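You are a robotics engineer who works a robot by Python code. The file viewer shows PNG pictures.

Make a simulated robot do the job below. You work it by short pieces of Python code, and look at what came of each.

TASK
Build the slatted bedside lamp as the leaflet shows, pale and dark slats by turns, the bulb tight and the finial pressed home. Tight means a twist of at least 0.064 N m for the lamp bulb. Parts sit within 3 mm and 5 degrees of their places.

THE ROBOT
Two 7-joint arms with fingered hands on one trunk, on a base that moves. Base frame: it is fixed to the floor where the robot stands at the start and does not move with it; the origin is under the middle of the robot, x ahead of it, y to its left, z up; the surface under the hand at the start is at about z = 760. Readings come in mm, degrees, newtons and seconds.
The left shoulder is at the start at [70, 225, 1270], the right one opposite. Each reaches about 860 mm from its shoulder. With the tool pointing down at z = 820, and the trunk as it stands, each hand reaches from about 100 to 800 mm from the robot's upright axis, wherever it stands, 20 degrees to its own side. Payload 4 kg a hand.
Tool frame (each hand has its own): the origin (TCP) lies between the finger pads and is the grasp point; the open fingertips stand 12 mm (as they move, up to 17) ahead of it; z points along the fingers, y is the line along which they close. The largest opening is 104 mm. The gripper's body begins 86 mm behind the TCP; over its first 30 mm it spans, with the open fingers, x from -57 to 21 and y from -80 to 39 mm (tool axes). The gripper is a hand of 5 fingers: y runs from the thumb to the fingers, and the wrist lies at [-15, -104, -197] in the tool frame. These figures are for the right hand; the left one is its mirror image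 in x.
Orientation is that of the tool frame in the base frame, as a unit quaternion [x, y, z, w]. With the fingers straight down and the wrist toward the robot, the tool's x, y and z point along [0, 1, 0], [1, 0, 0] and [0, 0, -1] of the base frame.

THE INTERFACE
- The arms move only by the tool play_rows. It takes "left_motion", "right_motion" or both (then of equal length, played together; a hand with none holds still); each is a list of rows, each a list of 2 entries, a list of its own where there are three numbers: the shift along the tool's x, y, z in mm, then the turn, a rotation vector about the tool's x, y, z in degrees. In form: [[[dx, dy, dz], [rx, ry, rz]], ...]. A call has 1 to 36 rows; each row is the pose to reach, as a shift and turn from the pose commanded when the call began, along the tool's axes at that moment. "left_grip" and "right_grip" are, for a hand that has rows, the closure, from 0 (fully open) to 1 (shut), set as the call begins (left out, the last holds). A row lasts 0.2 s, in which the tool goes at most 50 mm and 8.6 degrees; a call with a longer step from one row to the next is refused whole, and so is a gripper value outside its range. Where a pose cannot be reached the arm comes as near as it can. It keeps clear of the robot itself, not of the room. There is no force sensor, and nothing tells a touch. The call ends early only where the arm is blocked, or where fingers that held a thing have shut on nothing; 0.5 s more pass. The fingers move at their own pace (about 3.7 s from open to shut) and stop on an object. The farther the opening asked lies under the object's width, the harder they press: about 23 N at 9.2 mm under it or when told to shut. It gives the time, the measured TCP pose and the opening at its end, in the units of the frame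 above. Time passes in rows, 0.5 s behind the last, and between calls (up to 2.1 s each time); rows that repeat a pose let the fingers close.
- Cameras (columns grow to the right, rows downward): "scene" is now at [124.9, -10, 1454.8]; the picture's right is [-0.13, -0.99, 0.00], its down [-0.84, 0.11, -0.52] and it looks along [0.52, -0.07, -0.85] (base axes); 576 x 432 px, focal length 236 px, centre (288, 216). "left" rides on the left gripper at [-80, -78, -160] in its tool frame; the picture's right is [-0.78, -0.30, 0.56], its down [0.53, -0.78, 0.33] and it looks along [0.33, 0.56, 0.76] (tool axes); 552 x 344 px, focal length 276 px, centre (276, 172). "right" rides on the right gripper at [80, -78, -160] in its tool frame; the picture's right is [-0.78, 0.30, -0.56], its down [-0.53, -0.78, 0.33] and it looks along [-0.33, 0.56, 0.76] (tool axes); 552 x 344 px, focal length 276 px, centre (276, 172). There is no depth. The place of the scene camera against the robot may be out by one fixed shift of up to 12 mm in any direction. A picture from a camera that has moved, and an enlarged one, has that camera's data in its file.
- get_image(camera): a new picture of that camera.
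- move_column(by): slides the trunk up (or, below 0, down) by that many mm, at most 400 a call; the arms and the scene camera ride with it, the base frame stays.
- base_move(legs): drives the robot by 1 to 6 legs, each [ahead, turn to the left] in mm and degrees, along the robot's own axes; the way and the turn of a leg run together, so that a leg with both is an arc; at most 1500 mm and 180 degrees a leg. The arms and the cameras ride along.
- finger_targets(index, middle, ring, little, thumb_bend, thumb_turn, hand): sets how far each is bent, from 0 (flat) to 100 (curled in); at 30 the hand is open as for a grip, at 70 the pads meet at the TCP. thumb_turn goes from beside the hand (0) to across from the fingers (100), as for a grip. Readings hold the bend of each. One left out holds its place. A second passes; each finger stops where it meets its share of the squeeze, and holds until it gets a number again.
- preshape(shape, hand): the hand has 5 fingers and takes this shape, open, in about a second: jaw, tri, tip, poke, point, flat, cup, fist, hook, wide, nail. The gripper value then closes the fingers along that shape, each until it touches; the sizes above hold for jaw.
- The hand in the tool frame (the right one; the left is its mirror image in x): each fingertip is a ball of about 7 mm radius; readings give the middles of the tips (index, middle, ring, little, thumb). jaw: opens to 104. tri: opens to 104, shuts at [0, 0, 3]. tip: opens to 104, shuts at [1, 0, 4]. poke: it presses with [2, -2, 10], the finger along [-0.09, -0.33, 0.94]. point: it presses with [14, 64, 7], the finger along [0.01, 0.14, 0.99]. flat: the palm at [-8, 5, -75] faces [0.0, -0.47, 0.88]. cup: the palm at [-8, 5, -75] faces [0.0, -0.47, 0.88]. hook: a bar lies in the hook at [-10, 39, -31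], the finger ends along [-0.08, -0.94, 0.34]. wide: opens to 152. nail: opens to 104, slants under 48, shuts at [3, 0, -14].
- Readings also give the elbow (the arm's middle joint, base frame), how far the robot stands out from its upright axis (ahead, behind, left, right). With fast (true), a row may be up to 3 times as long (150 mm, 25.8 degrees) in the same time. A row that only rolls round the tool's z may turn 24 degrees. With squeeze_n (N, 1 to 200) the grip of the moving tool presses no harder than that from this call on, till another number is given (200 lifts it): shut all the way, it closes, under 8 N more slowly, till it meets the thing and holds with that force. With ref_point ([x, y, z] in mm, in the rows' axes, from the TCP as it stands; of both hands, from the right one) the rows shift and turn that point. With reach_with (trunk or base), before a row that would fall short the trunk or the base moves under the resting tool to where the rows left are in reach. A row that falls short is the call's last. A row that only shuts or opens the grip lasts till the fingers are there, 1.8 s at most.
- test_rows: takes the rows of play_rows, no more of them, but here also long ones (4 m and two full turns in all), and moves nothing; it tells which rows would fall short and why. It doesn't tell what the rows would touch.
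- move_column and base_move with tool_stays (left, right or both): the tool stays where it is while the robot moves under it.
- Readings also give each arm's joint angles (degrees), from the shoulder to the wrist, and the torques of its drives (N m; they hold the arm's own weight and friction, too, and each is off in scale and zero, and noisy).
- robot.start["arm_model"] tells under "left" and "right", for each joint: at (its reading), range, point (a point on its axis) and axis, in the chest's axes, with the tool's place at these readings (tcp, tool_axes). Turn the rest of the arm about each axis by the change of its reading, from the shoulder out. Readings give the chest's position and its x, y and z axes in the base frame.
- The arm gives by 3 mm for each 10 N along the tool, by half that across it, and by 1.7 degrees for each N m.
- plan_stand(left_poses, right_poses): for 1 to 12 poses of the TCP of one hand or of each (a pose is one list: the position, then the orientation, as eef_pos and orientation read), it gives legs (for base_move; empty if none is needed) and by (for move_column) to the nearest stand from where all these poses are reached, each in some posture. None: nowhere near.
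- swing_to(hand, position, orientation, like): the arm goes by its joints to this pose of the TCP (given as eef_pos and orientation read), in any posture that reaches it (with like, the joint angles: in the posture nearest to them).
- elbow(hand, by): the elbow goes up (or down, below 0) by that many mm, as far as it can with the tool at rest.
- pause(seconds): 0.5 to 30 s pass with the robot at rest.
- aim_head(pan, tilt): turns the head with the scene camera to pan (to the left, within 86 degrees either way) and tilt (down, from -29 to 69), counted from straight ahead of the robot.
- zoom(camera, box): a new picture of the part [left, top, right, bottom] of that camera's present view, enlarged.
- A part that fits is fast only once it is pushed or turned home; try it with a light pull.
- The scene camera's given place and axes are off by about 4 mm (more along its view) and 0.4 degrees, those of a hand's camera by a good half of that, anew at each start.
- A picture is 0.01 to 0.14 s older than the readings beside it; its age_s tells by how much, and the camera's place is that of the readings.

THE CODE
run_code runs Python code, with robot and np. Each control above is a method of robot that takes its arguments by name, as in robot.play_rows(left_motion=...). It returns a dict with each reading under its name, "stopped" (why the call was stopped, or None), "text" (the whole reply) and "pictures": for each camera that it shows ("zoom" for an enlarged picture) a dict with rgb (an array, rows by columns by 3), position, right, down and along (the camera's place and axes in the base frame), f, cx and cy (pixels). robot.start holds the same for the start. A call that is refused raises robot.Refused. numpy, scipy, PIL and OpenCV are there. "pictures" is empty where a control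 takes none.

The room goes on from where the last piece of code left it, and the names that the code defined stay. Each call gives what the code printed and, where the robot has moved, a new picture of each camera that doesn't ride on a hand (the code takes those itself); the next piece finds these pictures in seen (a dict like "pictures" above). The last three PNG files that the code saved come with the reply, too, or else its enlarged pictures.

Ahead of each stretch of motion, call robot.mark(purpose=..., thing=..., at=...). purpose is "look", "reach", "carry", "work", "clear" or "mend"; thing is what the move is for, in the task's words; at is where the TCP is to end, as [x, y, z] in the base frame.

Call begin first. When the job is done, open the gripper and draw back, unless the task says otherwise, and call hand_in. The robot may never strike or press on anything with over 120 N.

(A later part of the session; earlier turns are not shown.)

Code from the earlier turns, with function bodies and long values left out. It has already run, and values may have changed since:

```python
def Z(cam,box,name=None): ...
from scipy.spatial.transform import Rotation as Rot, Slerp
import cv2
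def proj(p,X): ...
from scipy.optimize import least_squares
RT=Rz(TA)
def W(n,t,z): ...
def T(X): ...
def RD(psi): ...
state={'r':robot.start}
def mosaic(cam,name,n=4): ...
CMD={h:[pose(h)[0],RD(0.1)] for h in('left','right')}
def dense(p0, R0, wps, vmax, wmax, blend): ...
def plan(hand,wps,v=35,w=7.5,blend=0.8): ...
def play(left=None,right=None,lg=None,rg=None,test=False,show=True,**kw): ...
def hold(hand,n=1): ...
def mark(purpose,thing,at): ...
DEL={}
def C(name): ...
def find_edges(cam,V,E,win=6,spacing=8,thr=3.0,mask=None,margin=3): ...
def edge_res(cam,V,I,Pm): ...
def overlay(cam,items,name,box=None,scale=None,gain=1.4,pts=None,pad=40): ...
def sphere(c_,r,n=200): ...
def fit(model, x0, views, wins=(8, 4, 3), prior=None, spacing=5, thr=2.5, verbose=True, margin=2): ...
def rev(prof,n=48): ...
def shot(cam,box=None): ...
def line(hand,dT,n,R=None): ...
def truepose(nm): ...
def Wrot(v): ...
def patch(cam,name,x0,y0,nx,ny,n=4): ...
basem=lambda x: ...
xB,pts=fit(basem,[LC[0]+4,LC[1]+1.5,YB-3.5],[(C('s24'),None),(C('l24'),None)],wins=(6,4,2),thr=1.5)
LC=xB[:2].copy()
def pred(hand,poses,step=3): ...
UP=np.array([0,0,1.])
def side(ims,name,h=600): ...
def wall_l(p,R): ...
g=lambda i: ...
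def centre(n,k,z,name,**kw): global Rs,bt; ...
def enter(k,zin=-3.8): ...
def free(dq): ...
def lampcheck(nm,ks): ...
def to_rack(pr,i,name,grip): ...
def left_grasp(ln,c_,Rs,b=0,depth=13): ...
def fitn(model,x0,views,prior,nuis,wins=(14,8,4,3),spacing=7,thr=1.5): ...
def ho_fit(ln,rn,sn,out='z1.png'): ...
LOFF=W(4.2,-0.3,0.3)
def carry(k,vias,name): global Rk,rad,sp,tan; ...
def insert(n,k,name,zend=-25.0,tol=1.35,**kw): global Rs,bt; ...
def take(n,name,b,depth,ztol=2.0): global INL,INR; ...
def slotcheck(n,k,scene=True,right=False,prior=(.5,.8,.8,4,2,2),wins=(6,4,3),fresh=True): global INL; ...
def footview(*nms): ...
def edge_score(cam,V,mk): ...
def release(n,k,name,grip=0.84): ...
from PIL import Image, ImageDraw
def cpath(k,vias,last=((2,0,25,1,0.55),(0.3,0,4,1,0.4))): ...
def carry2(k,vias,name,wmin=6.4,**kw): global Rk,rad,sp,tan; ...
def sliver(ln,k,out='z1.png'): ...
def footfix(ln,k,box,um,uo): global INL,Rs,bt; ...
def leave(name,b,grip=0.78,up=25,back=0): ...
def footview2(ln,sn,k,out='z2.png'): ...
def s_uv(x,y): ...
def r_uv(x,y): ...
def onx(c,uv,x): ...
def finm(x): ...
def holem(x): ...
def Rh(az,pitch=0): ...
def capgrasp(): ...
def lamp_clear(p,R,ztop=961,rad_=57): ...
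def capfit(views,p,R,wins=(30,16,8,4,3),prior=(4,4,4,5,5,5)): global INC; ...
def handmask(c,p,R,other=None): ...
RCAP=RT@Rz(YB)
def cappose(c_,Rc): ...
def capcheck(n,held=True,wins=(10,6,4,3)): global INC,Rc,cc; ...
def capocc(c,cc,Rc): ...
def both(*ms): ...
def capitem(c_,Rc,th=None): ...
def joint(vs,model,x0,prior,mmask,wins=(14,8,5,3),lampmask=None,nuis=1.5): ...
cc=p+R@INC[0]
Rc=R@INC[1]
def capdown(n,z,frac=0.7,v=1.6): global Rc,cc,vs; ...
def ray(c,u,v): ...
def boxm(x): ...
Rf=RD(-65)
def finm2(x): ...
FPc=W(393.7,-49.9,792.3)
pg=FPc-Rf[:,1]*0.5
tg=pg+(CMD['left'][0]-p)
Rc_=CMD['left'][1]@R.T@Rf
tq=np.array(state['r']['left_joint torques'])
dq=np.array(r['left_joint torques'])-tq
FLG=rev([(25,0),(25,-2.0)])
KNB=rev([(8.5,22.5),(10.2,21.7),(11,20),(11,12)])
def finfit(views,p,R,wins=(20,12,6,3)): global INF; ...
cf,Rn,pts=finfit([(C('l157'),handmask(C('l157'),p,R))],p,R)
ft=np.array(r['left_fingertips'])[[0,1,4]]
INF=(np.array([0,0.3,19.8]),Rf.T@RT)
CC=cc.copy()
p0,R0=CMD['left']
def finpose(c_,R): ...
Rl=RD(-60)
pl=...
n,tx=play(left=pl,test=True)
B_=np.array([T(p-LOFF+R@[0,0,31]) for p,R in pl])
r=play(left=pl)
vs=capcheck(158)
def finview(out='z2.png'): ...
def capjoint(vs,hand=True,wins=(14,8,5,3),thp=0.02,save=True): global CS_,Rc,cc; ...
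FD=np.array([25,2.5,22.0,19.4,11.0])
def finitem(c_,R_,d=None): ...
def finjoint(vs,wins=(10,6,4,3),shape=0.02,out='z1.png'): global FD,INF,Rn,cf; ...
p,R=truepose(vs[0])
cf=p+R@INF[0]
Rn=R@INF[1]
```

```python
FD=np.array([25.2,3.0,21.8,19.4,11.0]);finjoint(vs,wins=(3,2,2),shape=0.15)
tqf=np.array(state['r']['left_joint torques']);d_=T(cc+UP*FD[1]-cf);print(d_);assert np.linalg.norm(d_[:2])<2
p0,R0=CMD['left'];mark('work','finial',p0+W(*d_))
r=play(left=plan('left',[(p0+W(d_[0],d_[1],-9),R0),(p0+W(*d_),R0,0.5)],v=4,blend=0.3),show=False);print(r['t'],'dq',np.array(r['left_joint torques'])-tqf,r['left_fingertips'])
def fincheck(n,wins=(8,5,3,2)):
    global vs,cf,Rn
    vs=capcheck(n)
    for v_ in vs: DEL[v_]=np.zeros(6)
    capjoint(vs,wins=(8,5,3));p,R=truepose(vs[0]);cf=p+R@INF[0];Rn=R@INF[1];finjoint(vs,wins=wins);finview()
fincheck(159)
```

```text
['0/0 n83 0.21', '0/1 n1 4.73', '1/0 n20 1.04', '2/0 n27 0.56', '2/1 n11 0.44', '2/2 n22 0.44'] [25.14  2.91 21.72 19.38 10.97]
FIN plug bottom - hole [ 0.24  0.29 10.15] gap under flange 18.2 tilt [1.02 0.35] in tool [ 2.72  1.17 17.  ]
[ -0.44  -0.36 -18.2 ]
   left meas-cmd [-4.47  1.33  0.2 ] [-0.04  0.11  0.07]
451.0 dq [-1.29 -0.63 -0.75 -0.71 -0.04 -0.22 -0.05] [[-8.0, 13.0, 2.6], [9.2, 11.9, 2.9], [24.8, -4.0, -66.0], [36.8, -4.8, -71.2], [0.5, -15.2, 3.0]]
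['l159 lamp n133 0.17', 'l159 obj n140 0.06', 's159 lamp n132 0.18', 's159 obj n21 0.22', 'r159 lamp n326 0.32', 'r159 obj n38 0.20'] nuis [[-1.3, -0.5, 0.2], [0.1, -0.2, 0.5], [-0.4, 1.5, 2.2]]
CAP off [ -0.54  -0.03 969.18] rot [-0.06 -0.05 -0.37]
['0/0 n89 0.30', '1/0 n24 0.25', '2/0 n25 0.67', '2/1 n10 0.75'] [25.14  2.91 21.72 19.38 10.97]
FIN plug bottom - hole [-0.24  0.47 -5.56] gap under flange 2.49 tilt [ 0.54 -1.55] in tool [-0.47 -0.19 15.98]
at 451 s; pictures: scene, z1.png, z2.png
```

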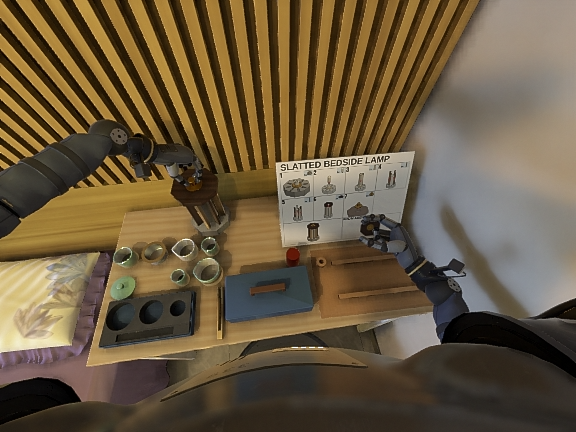

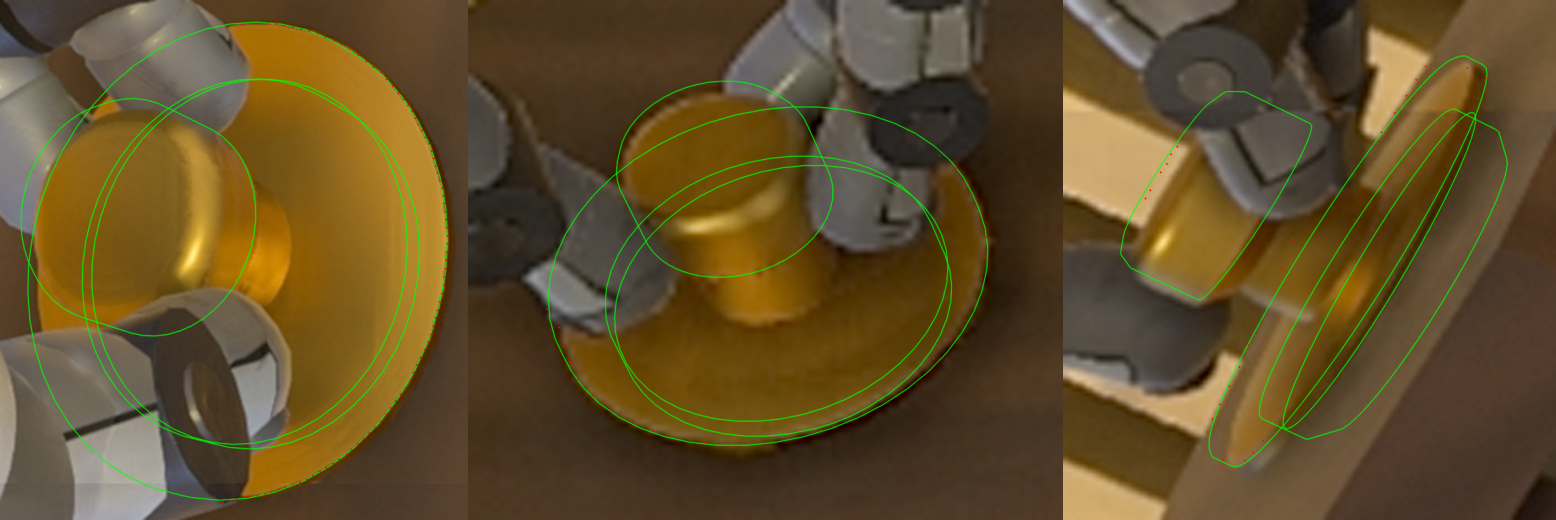

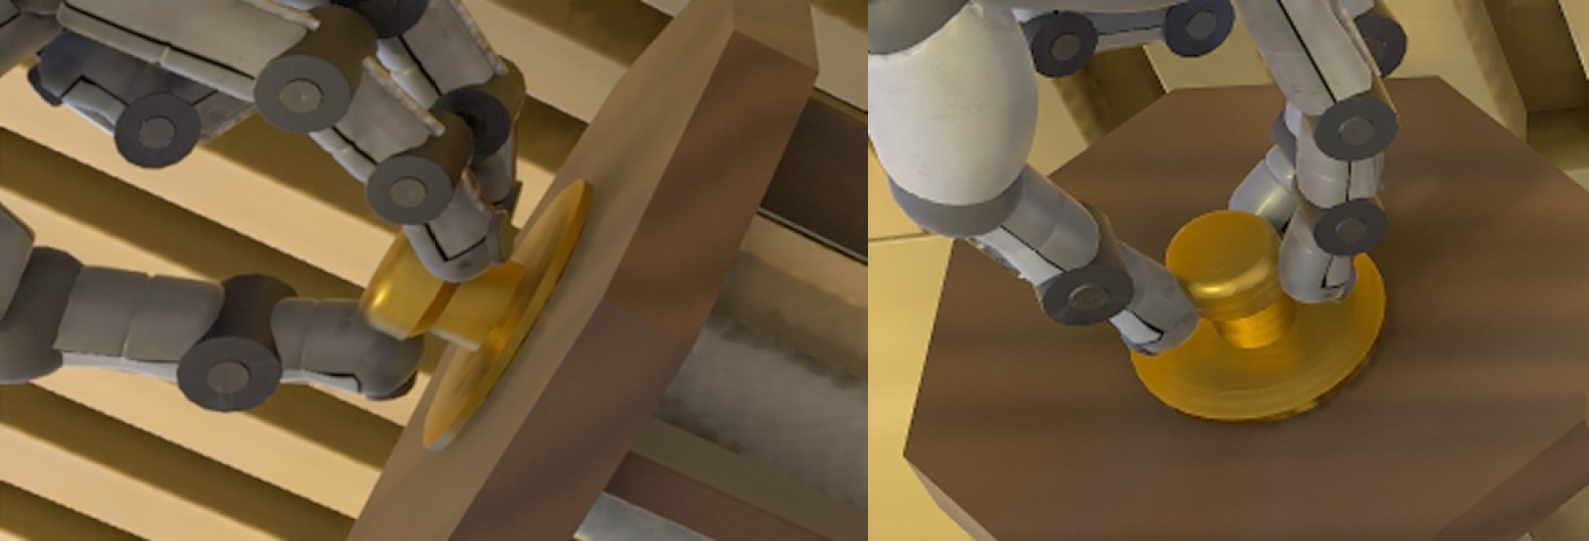

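```python
def zoomR():
    u=proj(shot('right'),CC+UP*6);return Z('right',[int(u[0]-23),int(u[1]-23),int(u[0]+23),int(u[1]+23)])
ZA=zoomR()
r=play(left=line('left',[0,0,-8],5),show=False);print(r['t'],r['stopped'],'dq',np.array(r['left_joint torques'])-tqf,r['left_fingertips'],r['left_grip_width'])
ZB_=zoomR();side([g(ZA['rgb']),g(ZB_['rgb'])],'z3.png',620);finview()
```

```text
left meas-cmd [-2.82 -0.36  8.3 ] [-0.11 -0.4   0.07]
452.1 None dq [-8.47 -0.1  -4.21 -2.03 -0.32 -0.9  -0.18] [[-8.2, 13.2, 3.9], [7.8, 11.3, 2.8], [24.8, -4.0, -66.0], [36.8, -4.8, -71.2], [0.5, -15.2, 3.0]] 13.6
at 452 s; pictures: scene, z3.png, z2.png
```

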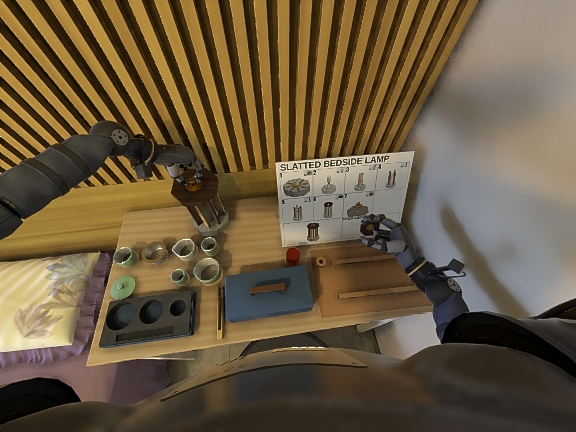

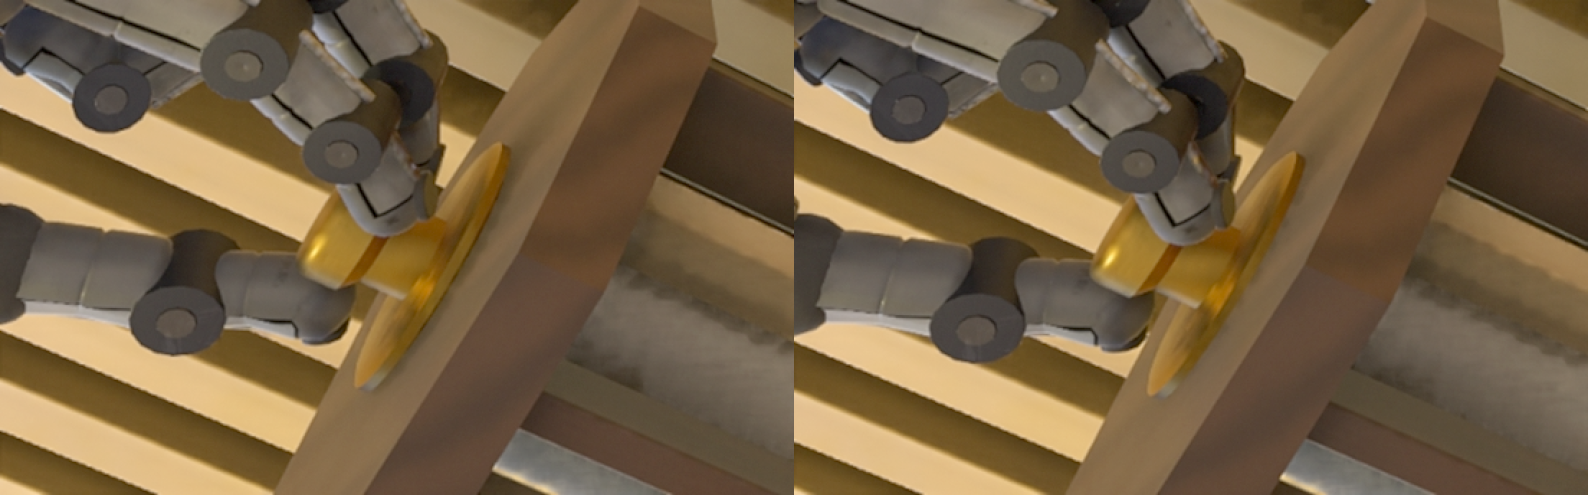

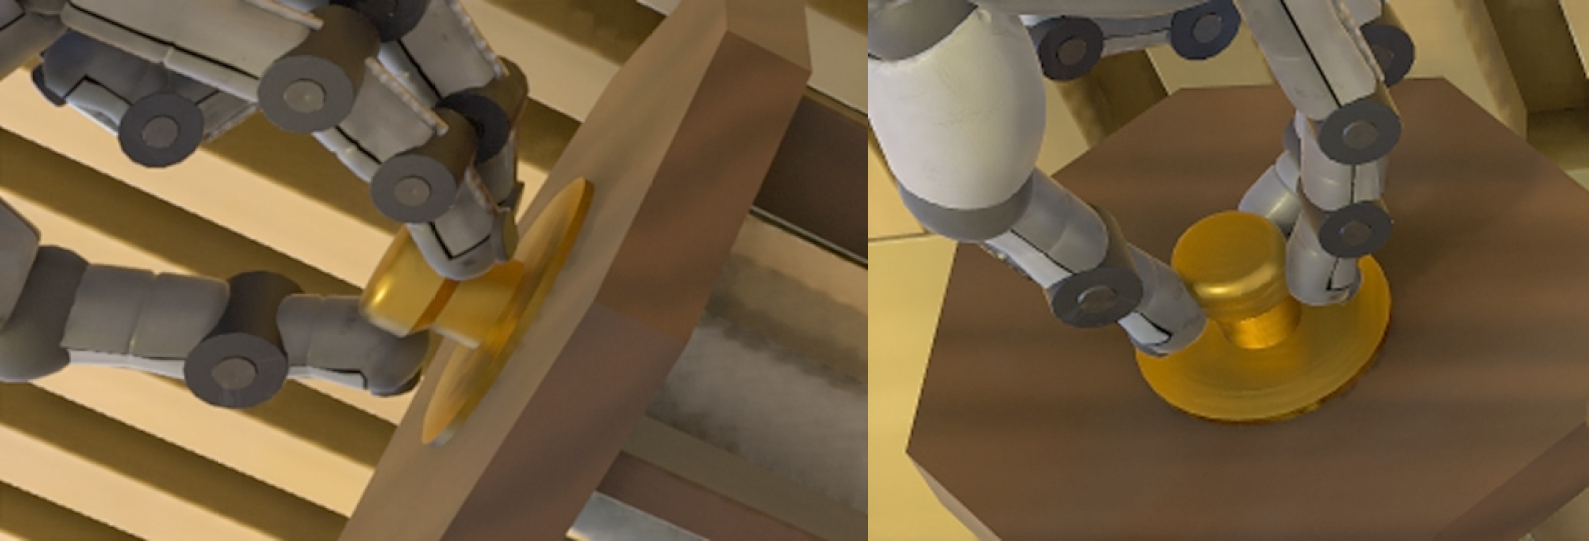

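```python
r=play(left=line('left',[0,0,-7],4),show=False);print(r['t'],r['stopped'],'dq',np.array(r['left_joint torques'])-tqf,r['left_fingertips'],r['left_grip_width'],T(np.array(r['left_eef_pos'])),T(CMD['left'][0]))
ZC=zoomR();side([g(ZB_['rgb']),g(ZC['rgb'])],'z3.png',620)
vs=capcheck(160)
for v_ in vs: DEL[v_]=np.zeros(6)
capjoint(vs,wins=(8,5,3))
```

```text
left meas-cmd [-3.03 -1.1  12.8 ] [-0.39 -0.62  0.19]
453.2 None dq [-14.7   -1.08  -7.67  -2.87  -0.71  -1.45  -0.22] [[-8.2, 13.2, 3.9], [7.8, 11.3, 2.8], [24.8, -4.0, -66.0], [36.8, -4.8, -71.2], [0.2, -16.0, 1.4]] 14.8 [725.58 313.95 986.6 ] [728.61 315.05 973.8 ]
['l160 lamp n148 0.24', 'l160 obj n137 0.05', 's160 lamp n130 0.24', 's160 obj n21 0.18', 'r160 lamp n327 0.31', 'r160 obj n34 0.23'] nuis [[0.0, -0.4, 0.4], [-0.0, 0.1, 0.3], [1.1, 1.1, 1.6]]
CAP off [ -0.01  -1.46 968.93] rot [ 0.05  0.08 -1.01]
at 453 s; pictures: scene, z3.png
```

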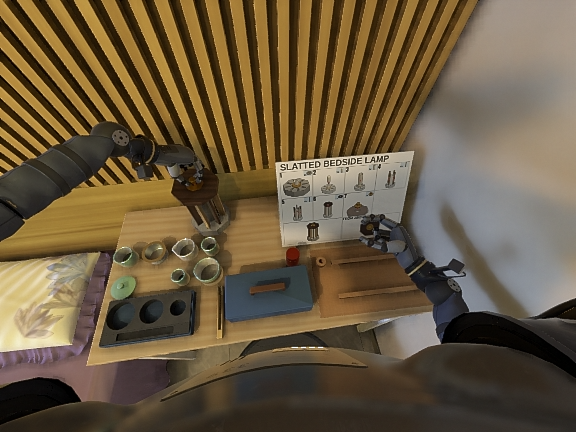

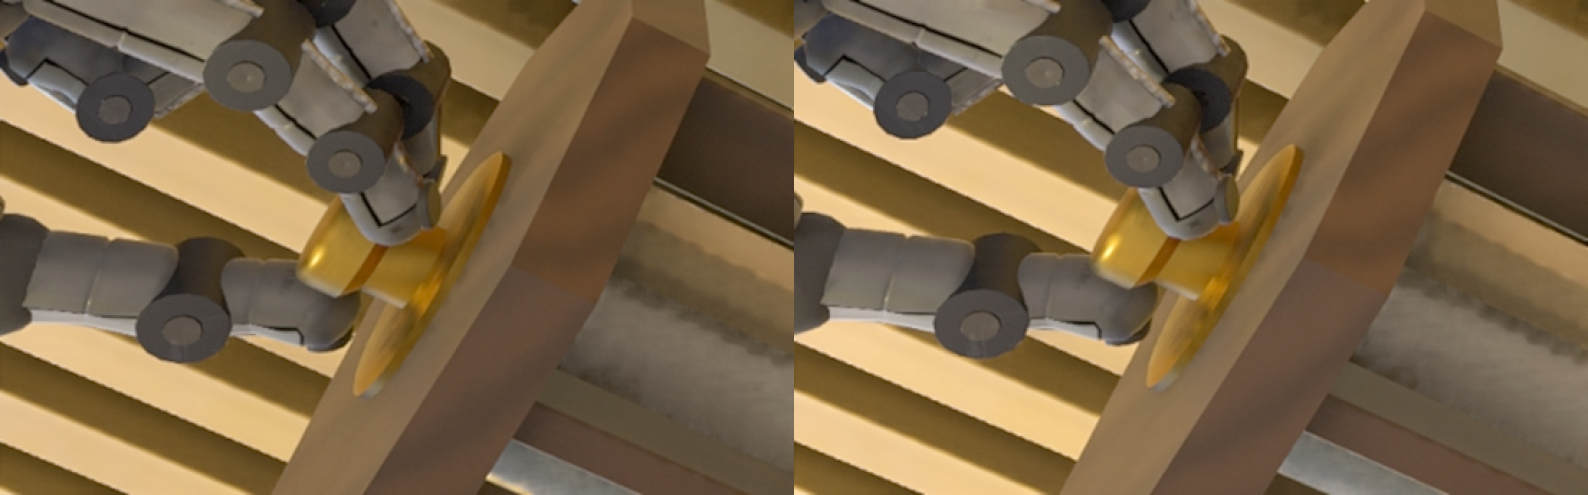

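```python
p0,R0=CMD['left'];mark('work','finial',p0+UP*17.5)
r=play(left=[(p0+UP*z_,R0) for z_ in (5,10,13.5,15.5,17.5)],show=False);print(r['t'],r['stopped'],'dq',np.array(r['left_joint torques'])-tqf,r['left_fingertips'],r['left_grip_width'],T(np.array(r['left_eef_pos'])),T(CMD['left'][0]))
ZD=zoomR();side([g(ZC['rgb']),g(ZD['rgb'])],'z3.png',620)
vs=capcheck(161)
for v_ in vs: DEL[v_]=np.zeros(6)
capjoint(vs,wins=(14,8,5,3));side([overlay(c,capitem(cc,Rc)+basem(xB)[:1],None,pad=35) for c in CS_],'z1.png',520)
```

```text
left meas-cmd [-4.78  0.68 -1.  ] [0.   0.   0.07]
454.7 None dq [ 1.74  0.13  0.43  0.46  0.08 -0.11  0.02] [[-8.7, 13.1, 3.2], [8.8, 11.6, 2.8], [24.8, -4.0, -66.0], [36.8, -4.8, -71.2], [0.4, -15.0, 2.1]] 13.7 [723.82 315.73 990.3 ] [728.61 315.05 991.3 ]
['l161 lamp n124 0.17', 'l161 obj n140 0.08', 's161 lamp n132 0.25', 's161 obj n20 0.29', 'r161 lamp n333 0.83', 'r161 obj n38 0.27'] nuis [[-0.8, 0.2, -1.2], [0.1, -0.3, 0.5], [0.9, 0.9, 0.6]]
CAP off [ -1.7   -0.49 970.16] rot [ 0.33  0.5  -0.71]
at 455 s; pictures: scene, z3.png, z1.png
```

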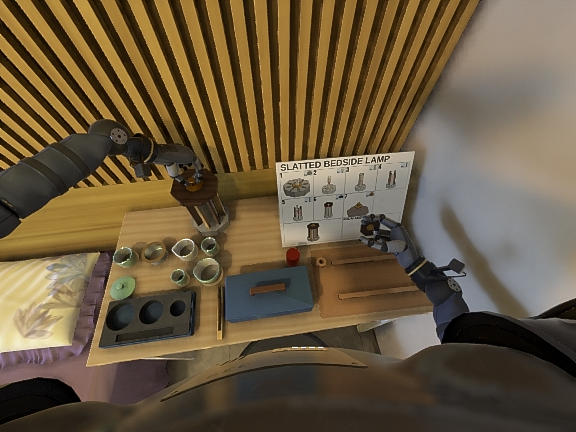

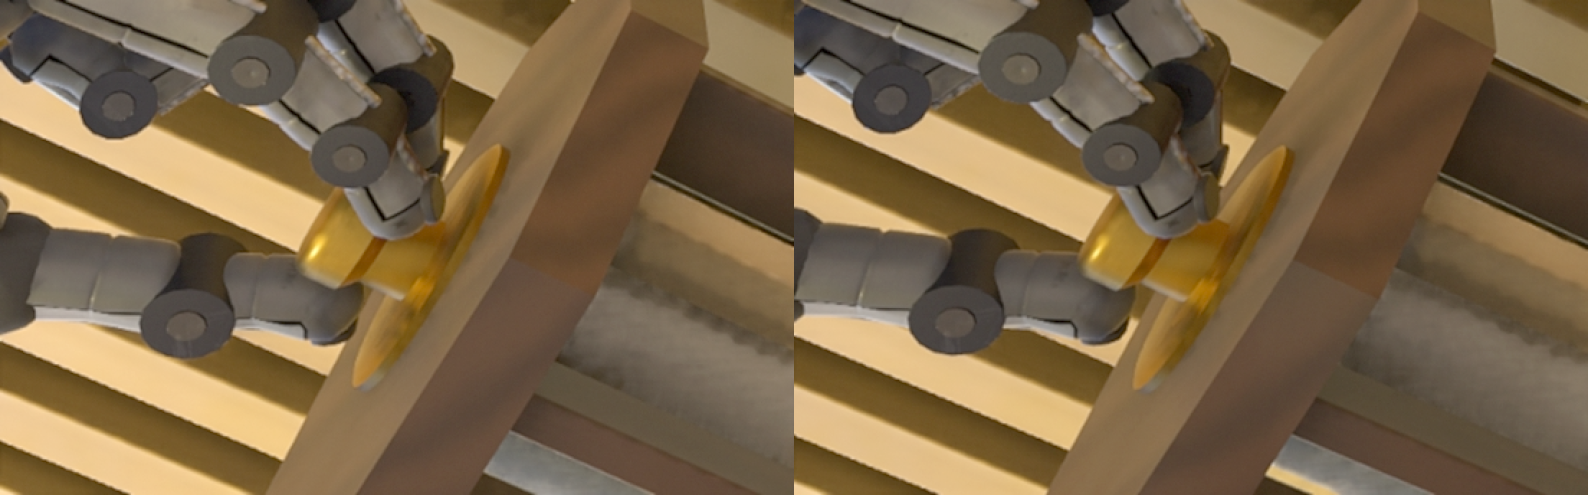

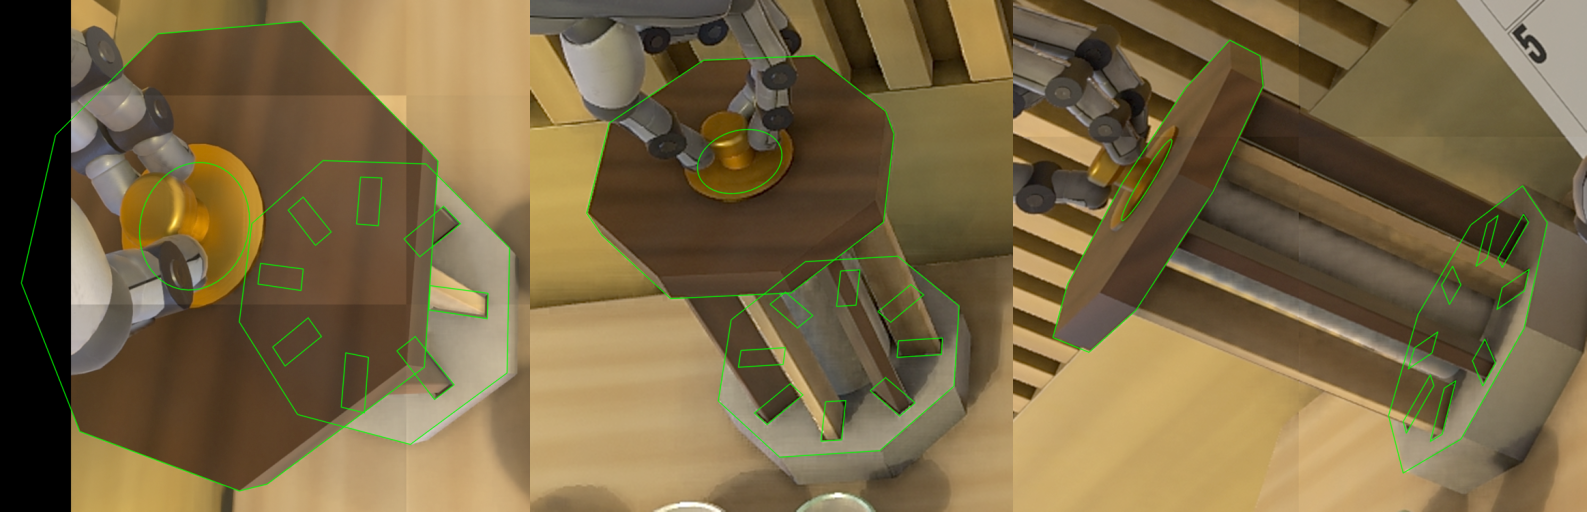

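```python
r=play(left=line('left',[1.2,0.3,2.4],2),show=False);print(r['t'],r['stopped'],'dq',np.array(r['left_joint torques'])-tqf,r['left_fingertips'],T(np.array(r['left_eef_pos'])),T(CMD['left'][0]))
ZE=zoomR();side([g(ZC['rgb']),g(ZE['rgb'])],'z3.png',620)
vs=capcheck(162)
for v_ in vs: DEL[v_]=np.zeros(6)
cc=cc+UP*1.2;capjoint(vs,wins=(14,8,5,3));side([overlay(c,capitem(cc,Rc)[:1]+basem(xB)[:1],None,pad=35) for c in CS_],'z1.png',520)
```

```text
left meas-cmd [-5.28  0.38 -1.1 ] [0.   0.   0.07]
455.5 None dq [ 1.44 -0.89  0.53  0.18  0.12 -0.07 -0.02] [[-8.9, 14.9, 3.2], [9.3, 12.2, 3.8], [24.8, -4.0, -66.0], [36.8, -4.8, -71.2], [0.4, -15.0, 2.1]] [724.53 315.72 992.6 ] [729.81 315.35 993.7 ]
['l162 lamp n133 0.11', 'l162 obj n140 0.07', 's162 lamp n137 0.14', 's162 obj n22 0.21', 'r162 lamp n332 0.33', 'r162 obj n36 0.21'] nuis [[-0.0, 0.3, 1.7], [0.0, -0.2, 0.6], [0.1, 1.0, 0.7]]
CAP off [  0.24   0.04 972.46] rot [0.28 1.38 0.08]
at 455 s; pictures: scene, z3.png, z1.png
```

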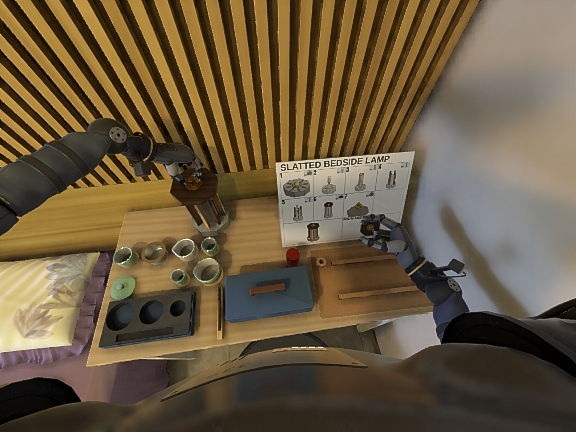

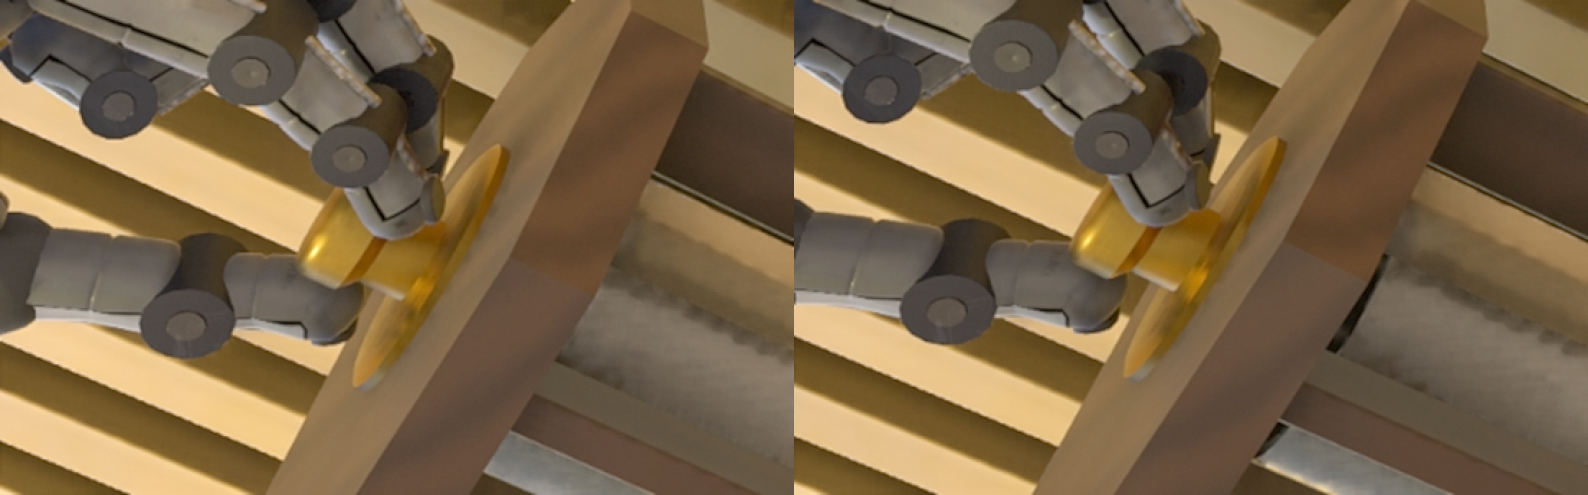

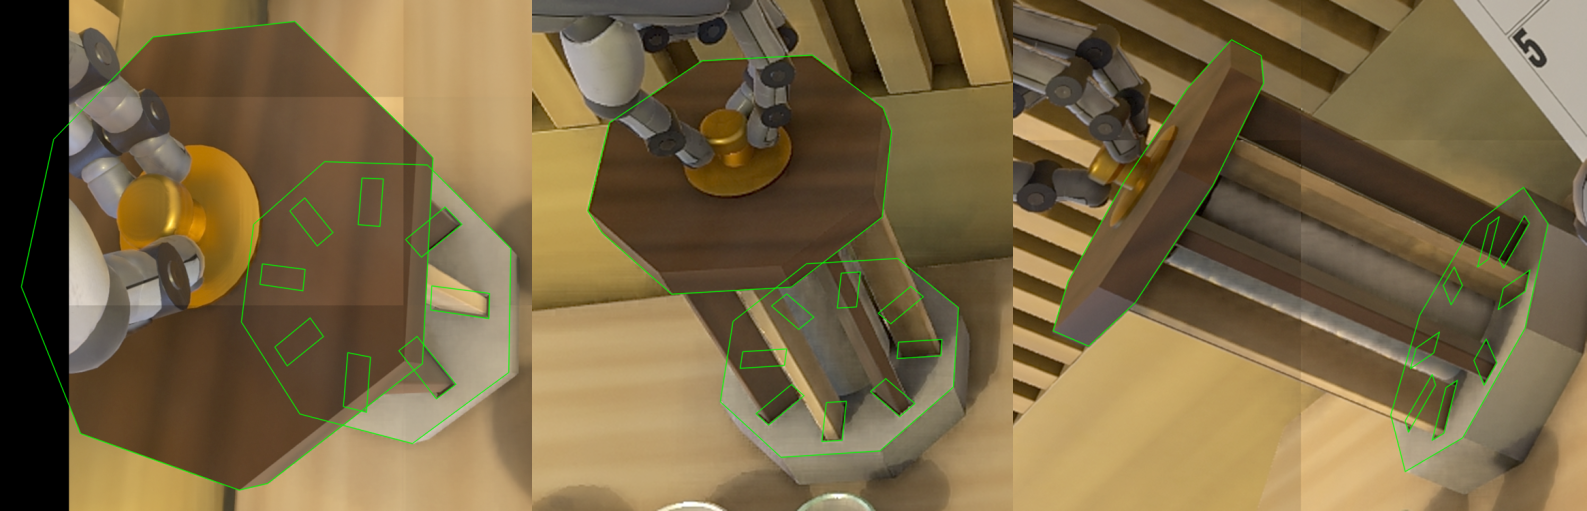

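```python
mark('work','cap',CMD['left'][0]+W(-1.2,0,-8.5))
r=play(left=line('left',[-1.2,0,-8.5],4),show=False);print(r['t'],r['stopped'],'dq',np.array(r['left_joint torques'])-tqf,r['left_fingertips'],T(np.array(r['left_eef_pos'])),T(CMD['left'][0]))
vs=capcheck(163)
for v_ in vs: DEL[v_]=np.zeros(6)
cc=W(*LC,969.2);Rc=RCAP;capjoint(vs,wins=(14,8,5,3));side([overlay(c,capitem(cc,Rc)[:1]+basem(xB)[:1],None,pad=35) for c in CS_],'z1.png',520)
```

```text
left meas-cmd [-4.08 -0.33  3.5 ] [-0.22 -0.07  0.07]
456.8 None dq [-3.12 -0.53 -2.2  -0.7  -0.12 -0.65 -0.04] [[-9.1, 13.5, 3.7], [9.1, 11.6, 2.7], [24.8, -4.0, -66.0], [36.8, -4.8, -71.2], [0.4, -15.0, 2.1]] [724.52 315.02 988.7 ] [728.61 315.35 985.2 ]
['l163 lamp n138 0.17', 'l163 obj n138 0.06', 's163 lamp n132 0.16', 's163 obj n21 0.21', 'r163 lamp n328 0.29', 'r163 obj n36 0.23'] nuis [[0.4, -0.4, 0.2], [-0.0, -0.1, 0.5], [0.3, 0.9, 1.5]]
CAP off [ -0.16  -0.5  969.17] rot [ 0.03  0.08 -0.56]
at 457 s; pictures: scene, z1.png
```

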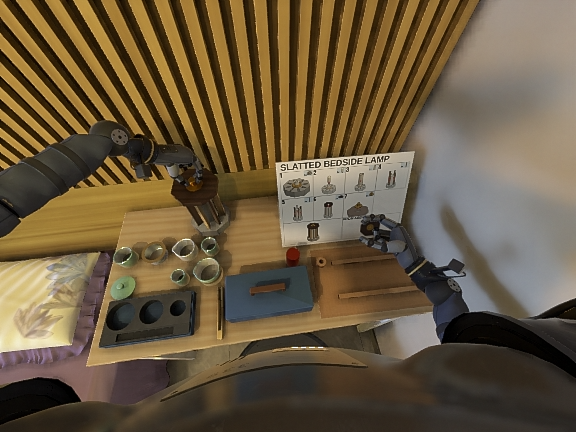

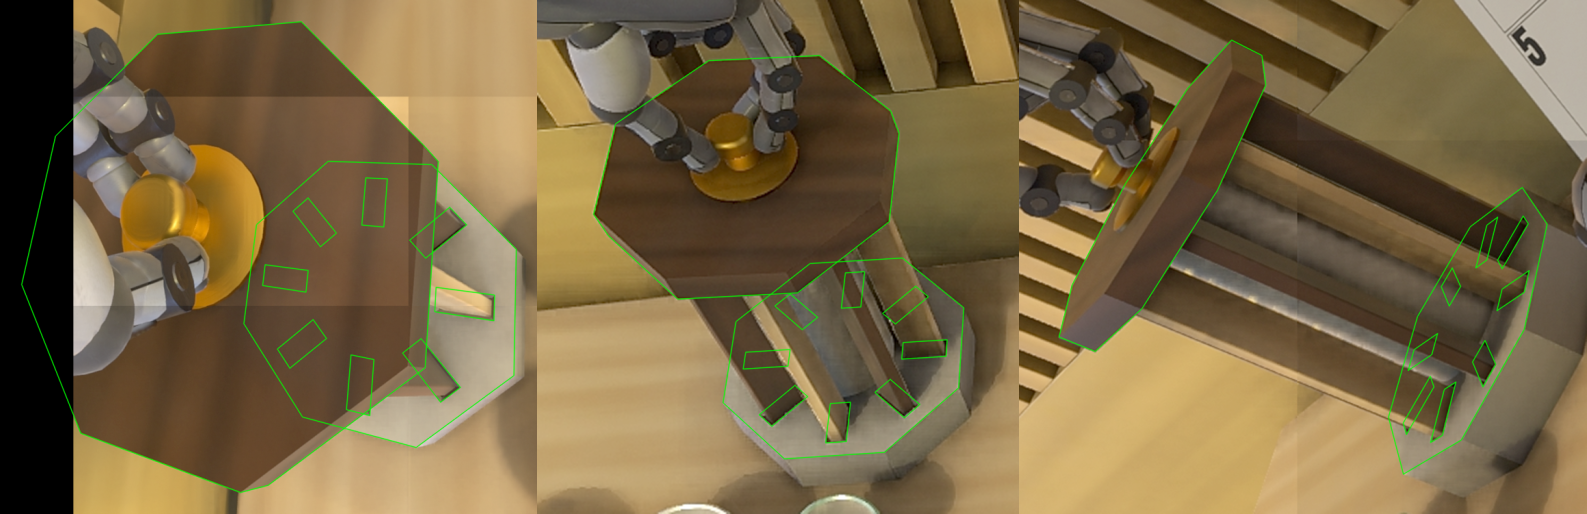

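```python
p0,R0=CMD['left'];pe=W(590,370,1085)
pl=[(p0+UP*2.5,R0)]*3+dense(p0+UP*2.5,R0,[(p0+UP*50,R0,0.5),(pe,RD(-45))],32,7,0.8);pred('left',pl);print([T(p).round().tolist() for p,R in pl[2:8]])
n,tx=play(left=pl,test=True);assert tx.startswith('every row'),tx
mark('clear','finial',pe);r=play(left=pl,lg=0.5);assert not r['stopped']
vs=capcheck(164)
for v_ in vs: DEL[v_]=np.zeros(6)
capjoint(vs[1:],wins=(8,5,3))
cf=cc+UP*3;Rn=RT.copy();finjoint(vs[1:],wins=(3,2),out='z0.png')
u=proj(shot('right'),W(*LC,885));ul=proj(shot('left'),W(*LC,900));print(ul)
side([g(Z('scene',[160,160,240,240])['rgb']),g(Z('right',[int(u[0]-70),int(u[1]-55),int(u[0]+70),int(u[1]+55)])['rgb'])],'z1.png',640)
side([g(shot('left')['rgb'])],'z2.png',700)
mosaic('scene','s165');DEL['s165']=np.zeros(6)
Image.fromarray(np.concatenate([overlay(C(v),[],None,box=[320,620,1800,1500],scale=0.8) for v in ('s2','s165')],0)).save('z3.png')
```

```text
pred left 14 elbow t 549.0 648.0 qmin [ 64.  44. -77.  74.  83. -53. -40.] qmax [ 68.  75. -76. 118.  96. -48.  -3.] step 8.0 end [ 67.  75. -77. 118.  83. -48.  -3.]
[[729.0, 315.0, 988.0], [729.0, 315.0, 990.0], [729.0, 315.0, 998.0], [729.0, 315.0, 1013.0], [726.0, 316.0, 1027.0], [712.0, 322.0, 1040.0]]
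t 460.0 stopped None chest [ 119.26  109.06 1349.9 ]
  left T [ 586.28  369.49 1084.2 ] y [ 0.71 -0.71 -0.  ] z [-0.01 -0.   -1.  ] w 52.1 q [ 66.  75. -75. 118.  82. -48.  -3.] elbow [ 285.  646. 1309.]
  right T [ 505.95 -144.71  979.8 ] y [ 0.91 -0.41 -0.  ] z [ 0.41  0.91 -0.  ] w 41.4 q [-29.  12.  19. 100. 124. -48. -19.] elbow [  48. -191. 1062.]
   left meas-cmd [-3.72 -0.51 -0.8 ] [-0.1   0.46  0.04]
['s164 lamp n134 0.17', 's164 obj n32 0.08', 'r164 lamp n336 0.36', 'r164 obj n37 0.20'] nuis [[0.2, -0.2, 0.3], [0.8, 1.0, 1.9]]
CAP off [ -0.6   -0.36 969.28] rot [-0.04 -0.08 -0.64]
['0/0 n19 0.08', '1/0 n22 0.19', '1/1 n34 0.16'] [25.14  2.91 21.72 19.38 10.97]
FIN plug bottom - hole [ 0.14  0.03 -8.44] gap under flange -0.39 tilt [-0.81 -1.45] in tool [ 59.61 137.3  112.9 ]
[286.67 184.99]
at 460 s; pictures: scene, z1.png, z2.png, z3.png
```

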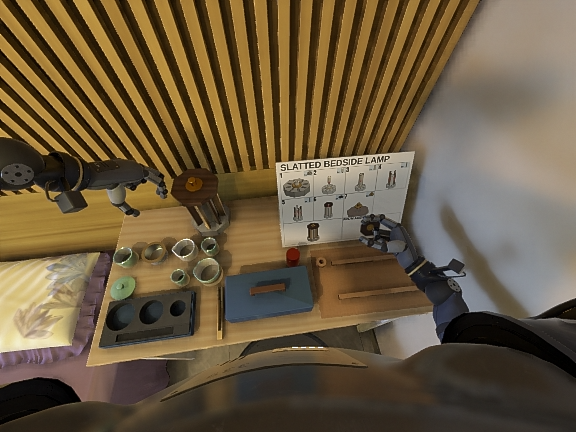

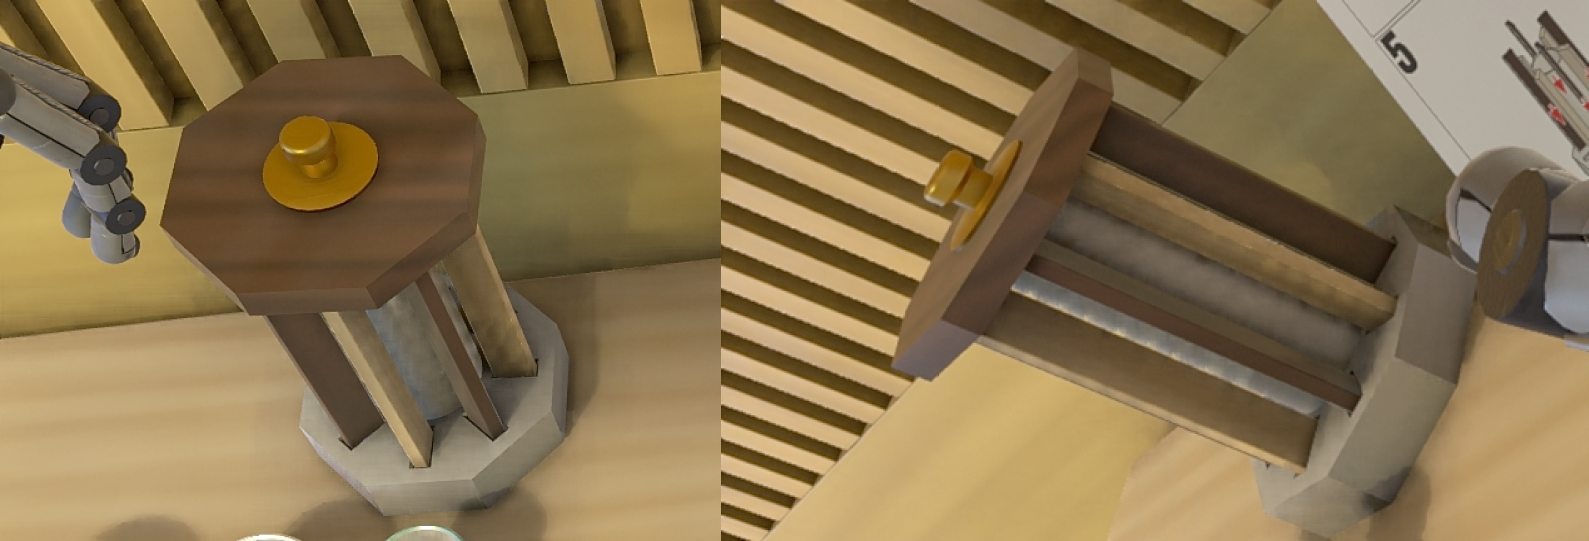

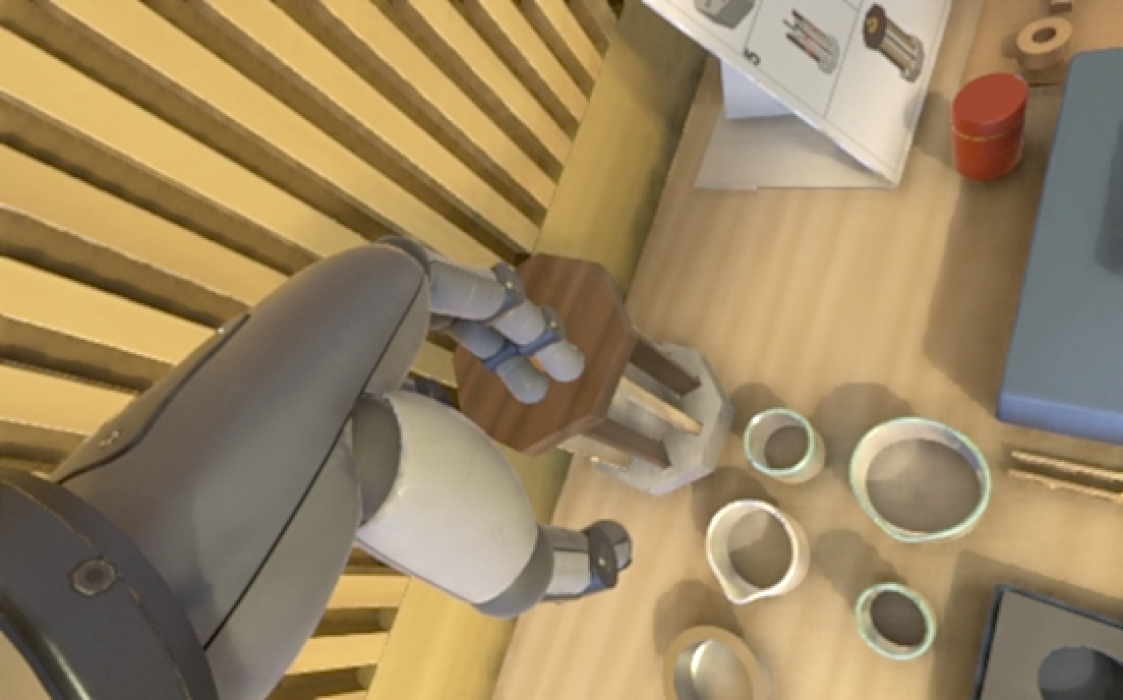

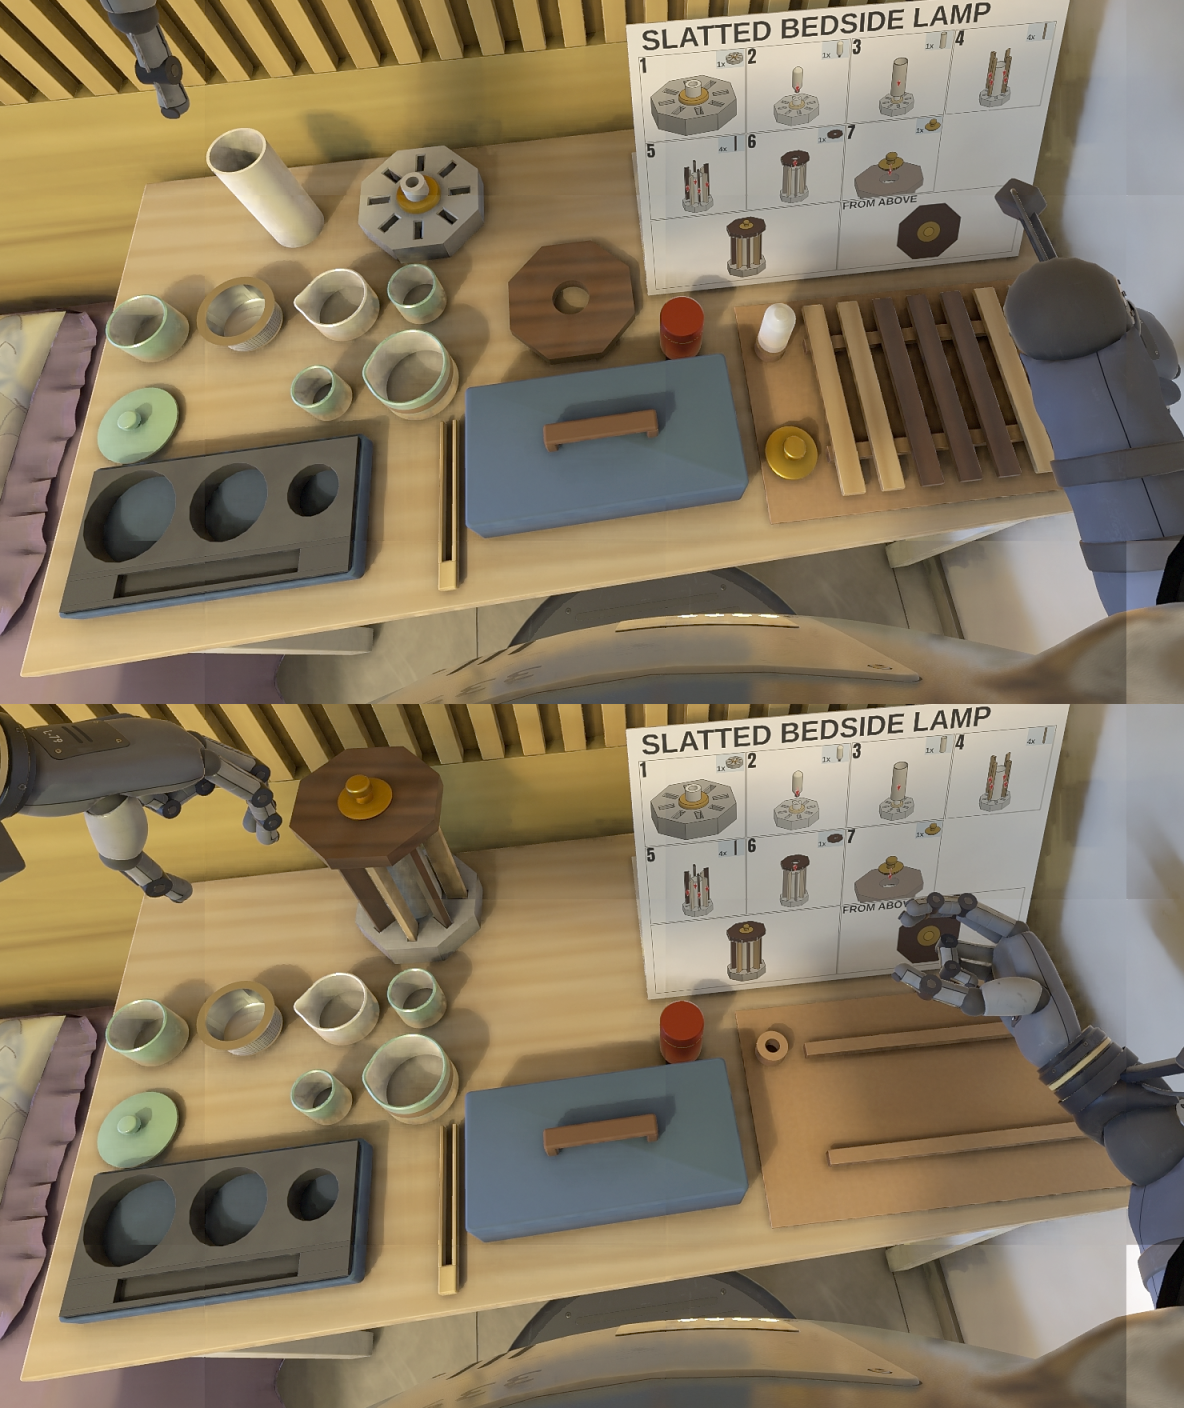

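Request:
hand_in()

```text
Handed in.
```

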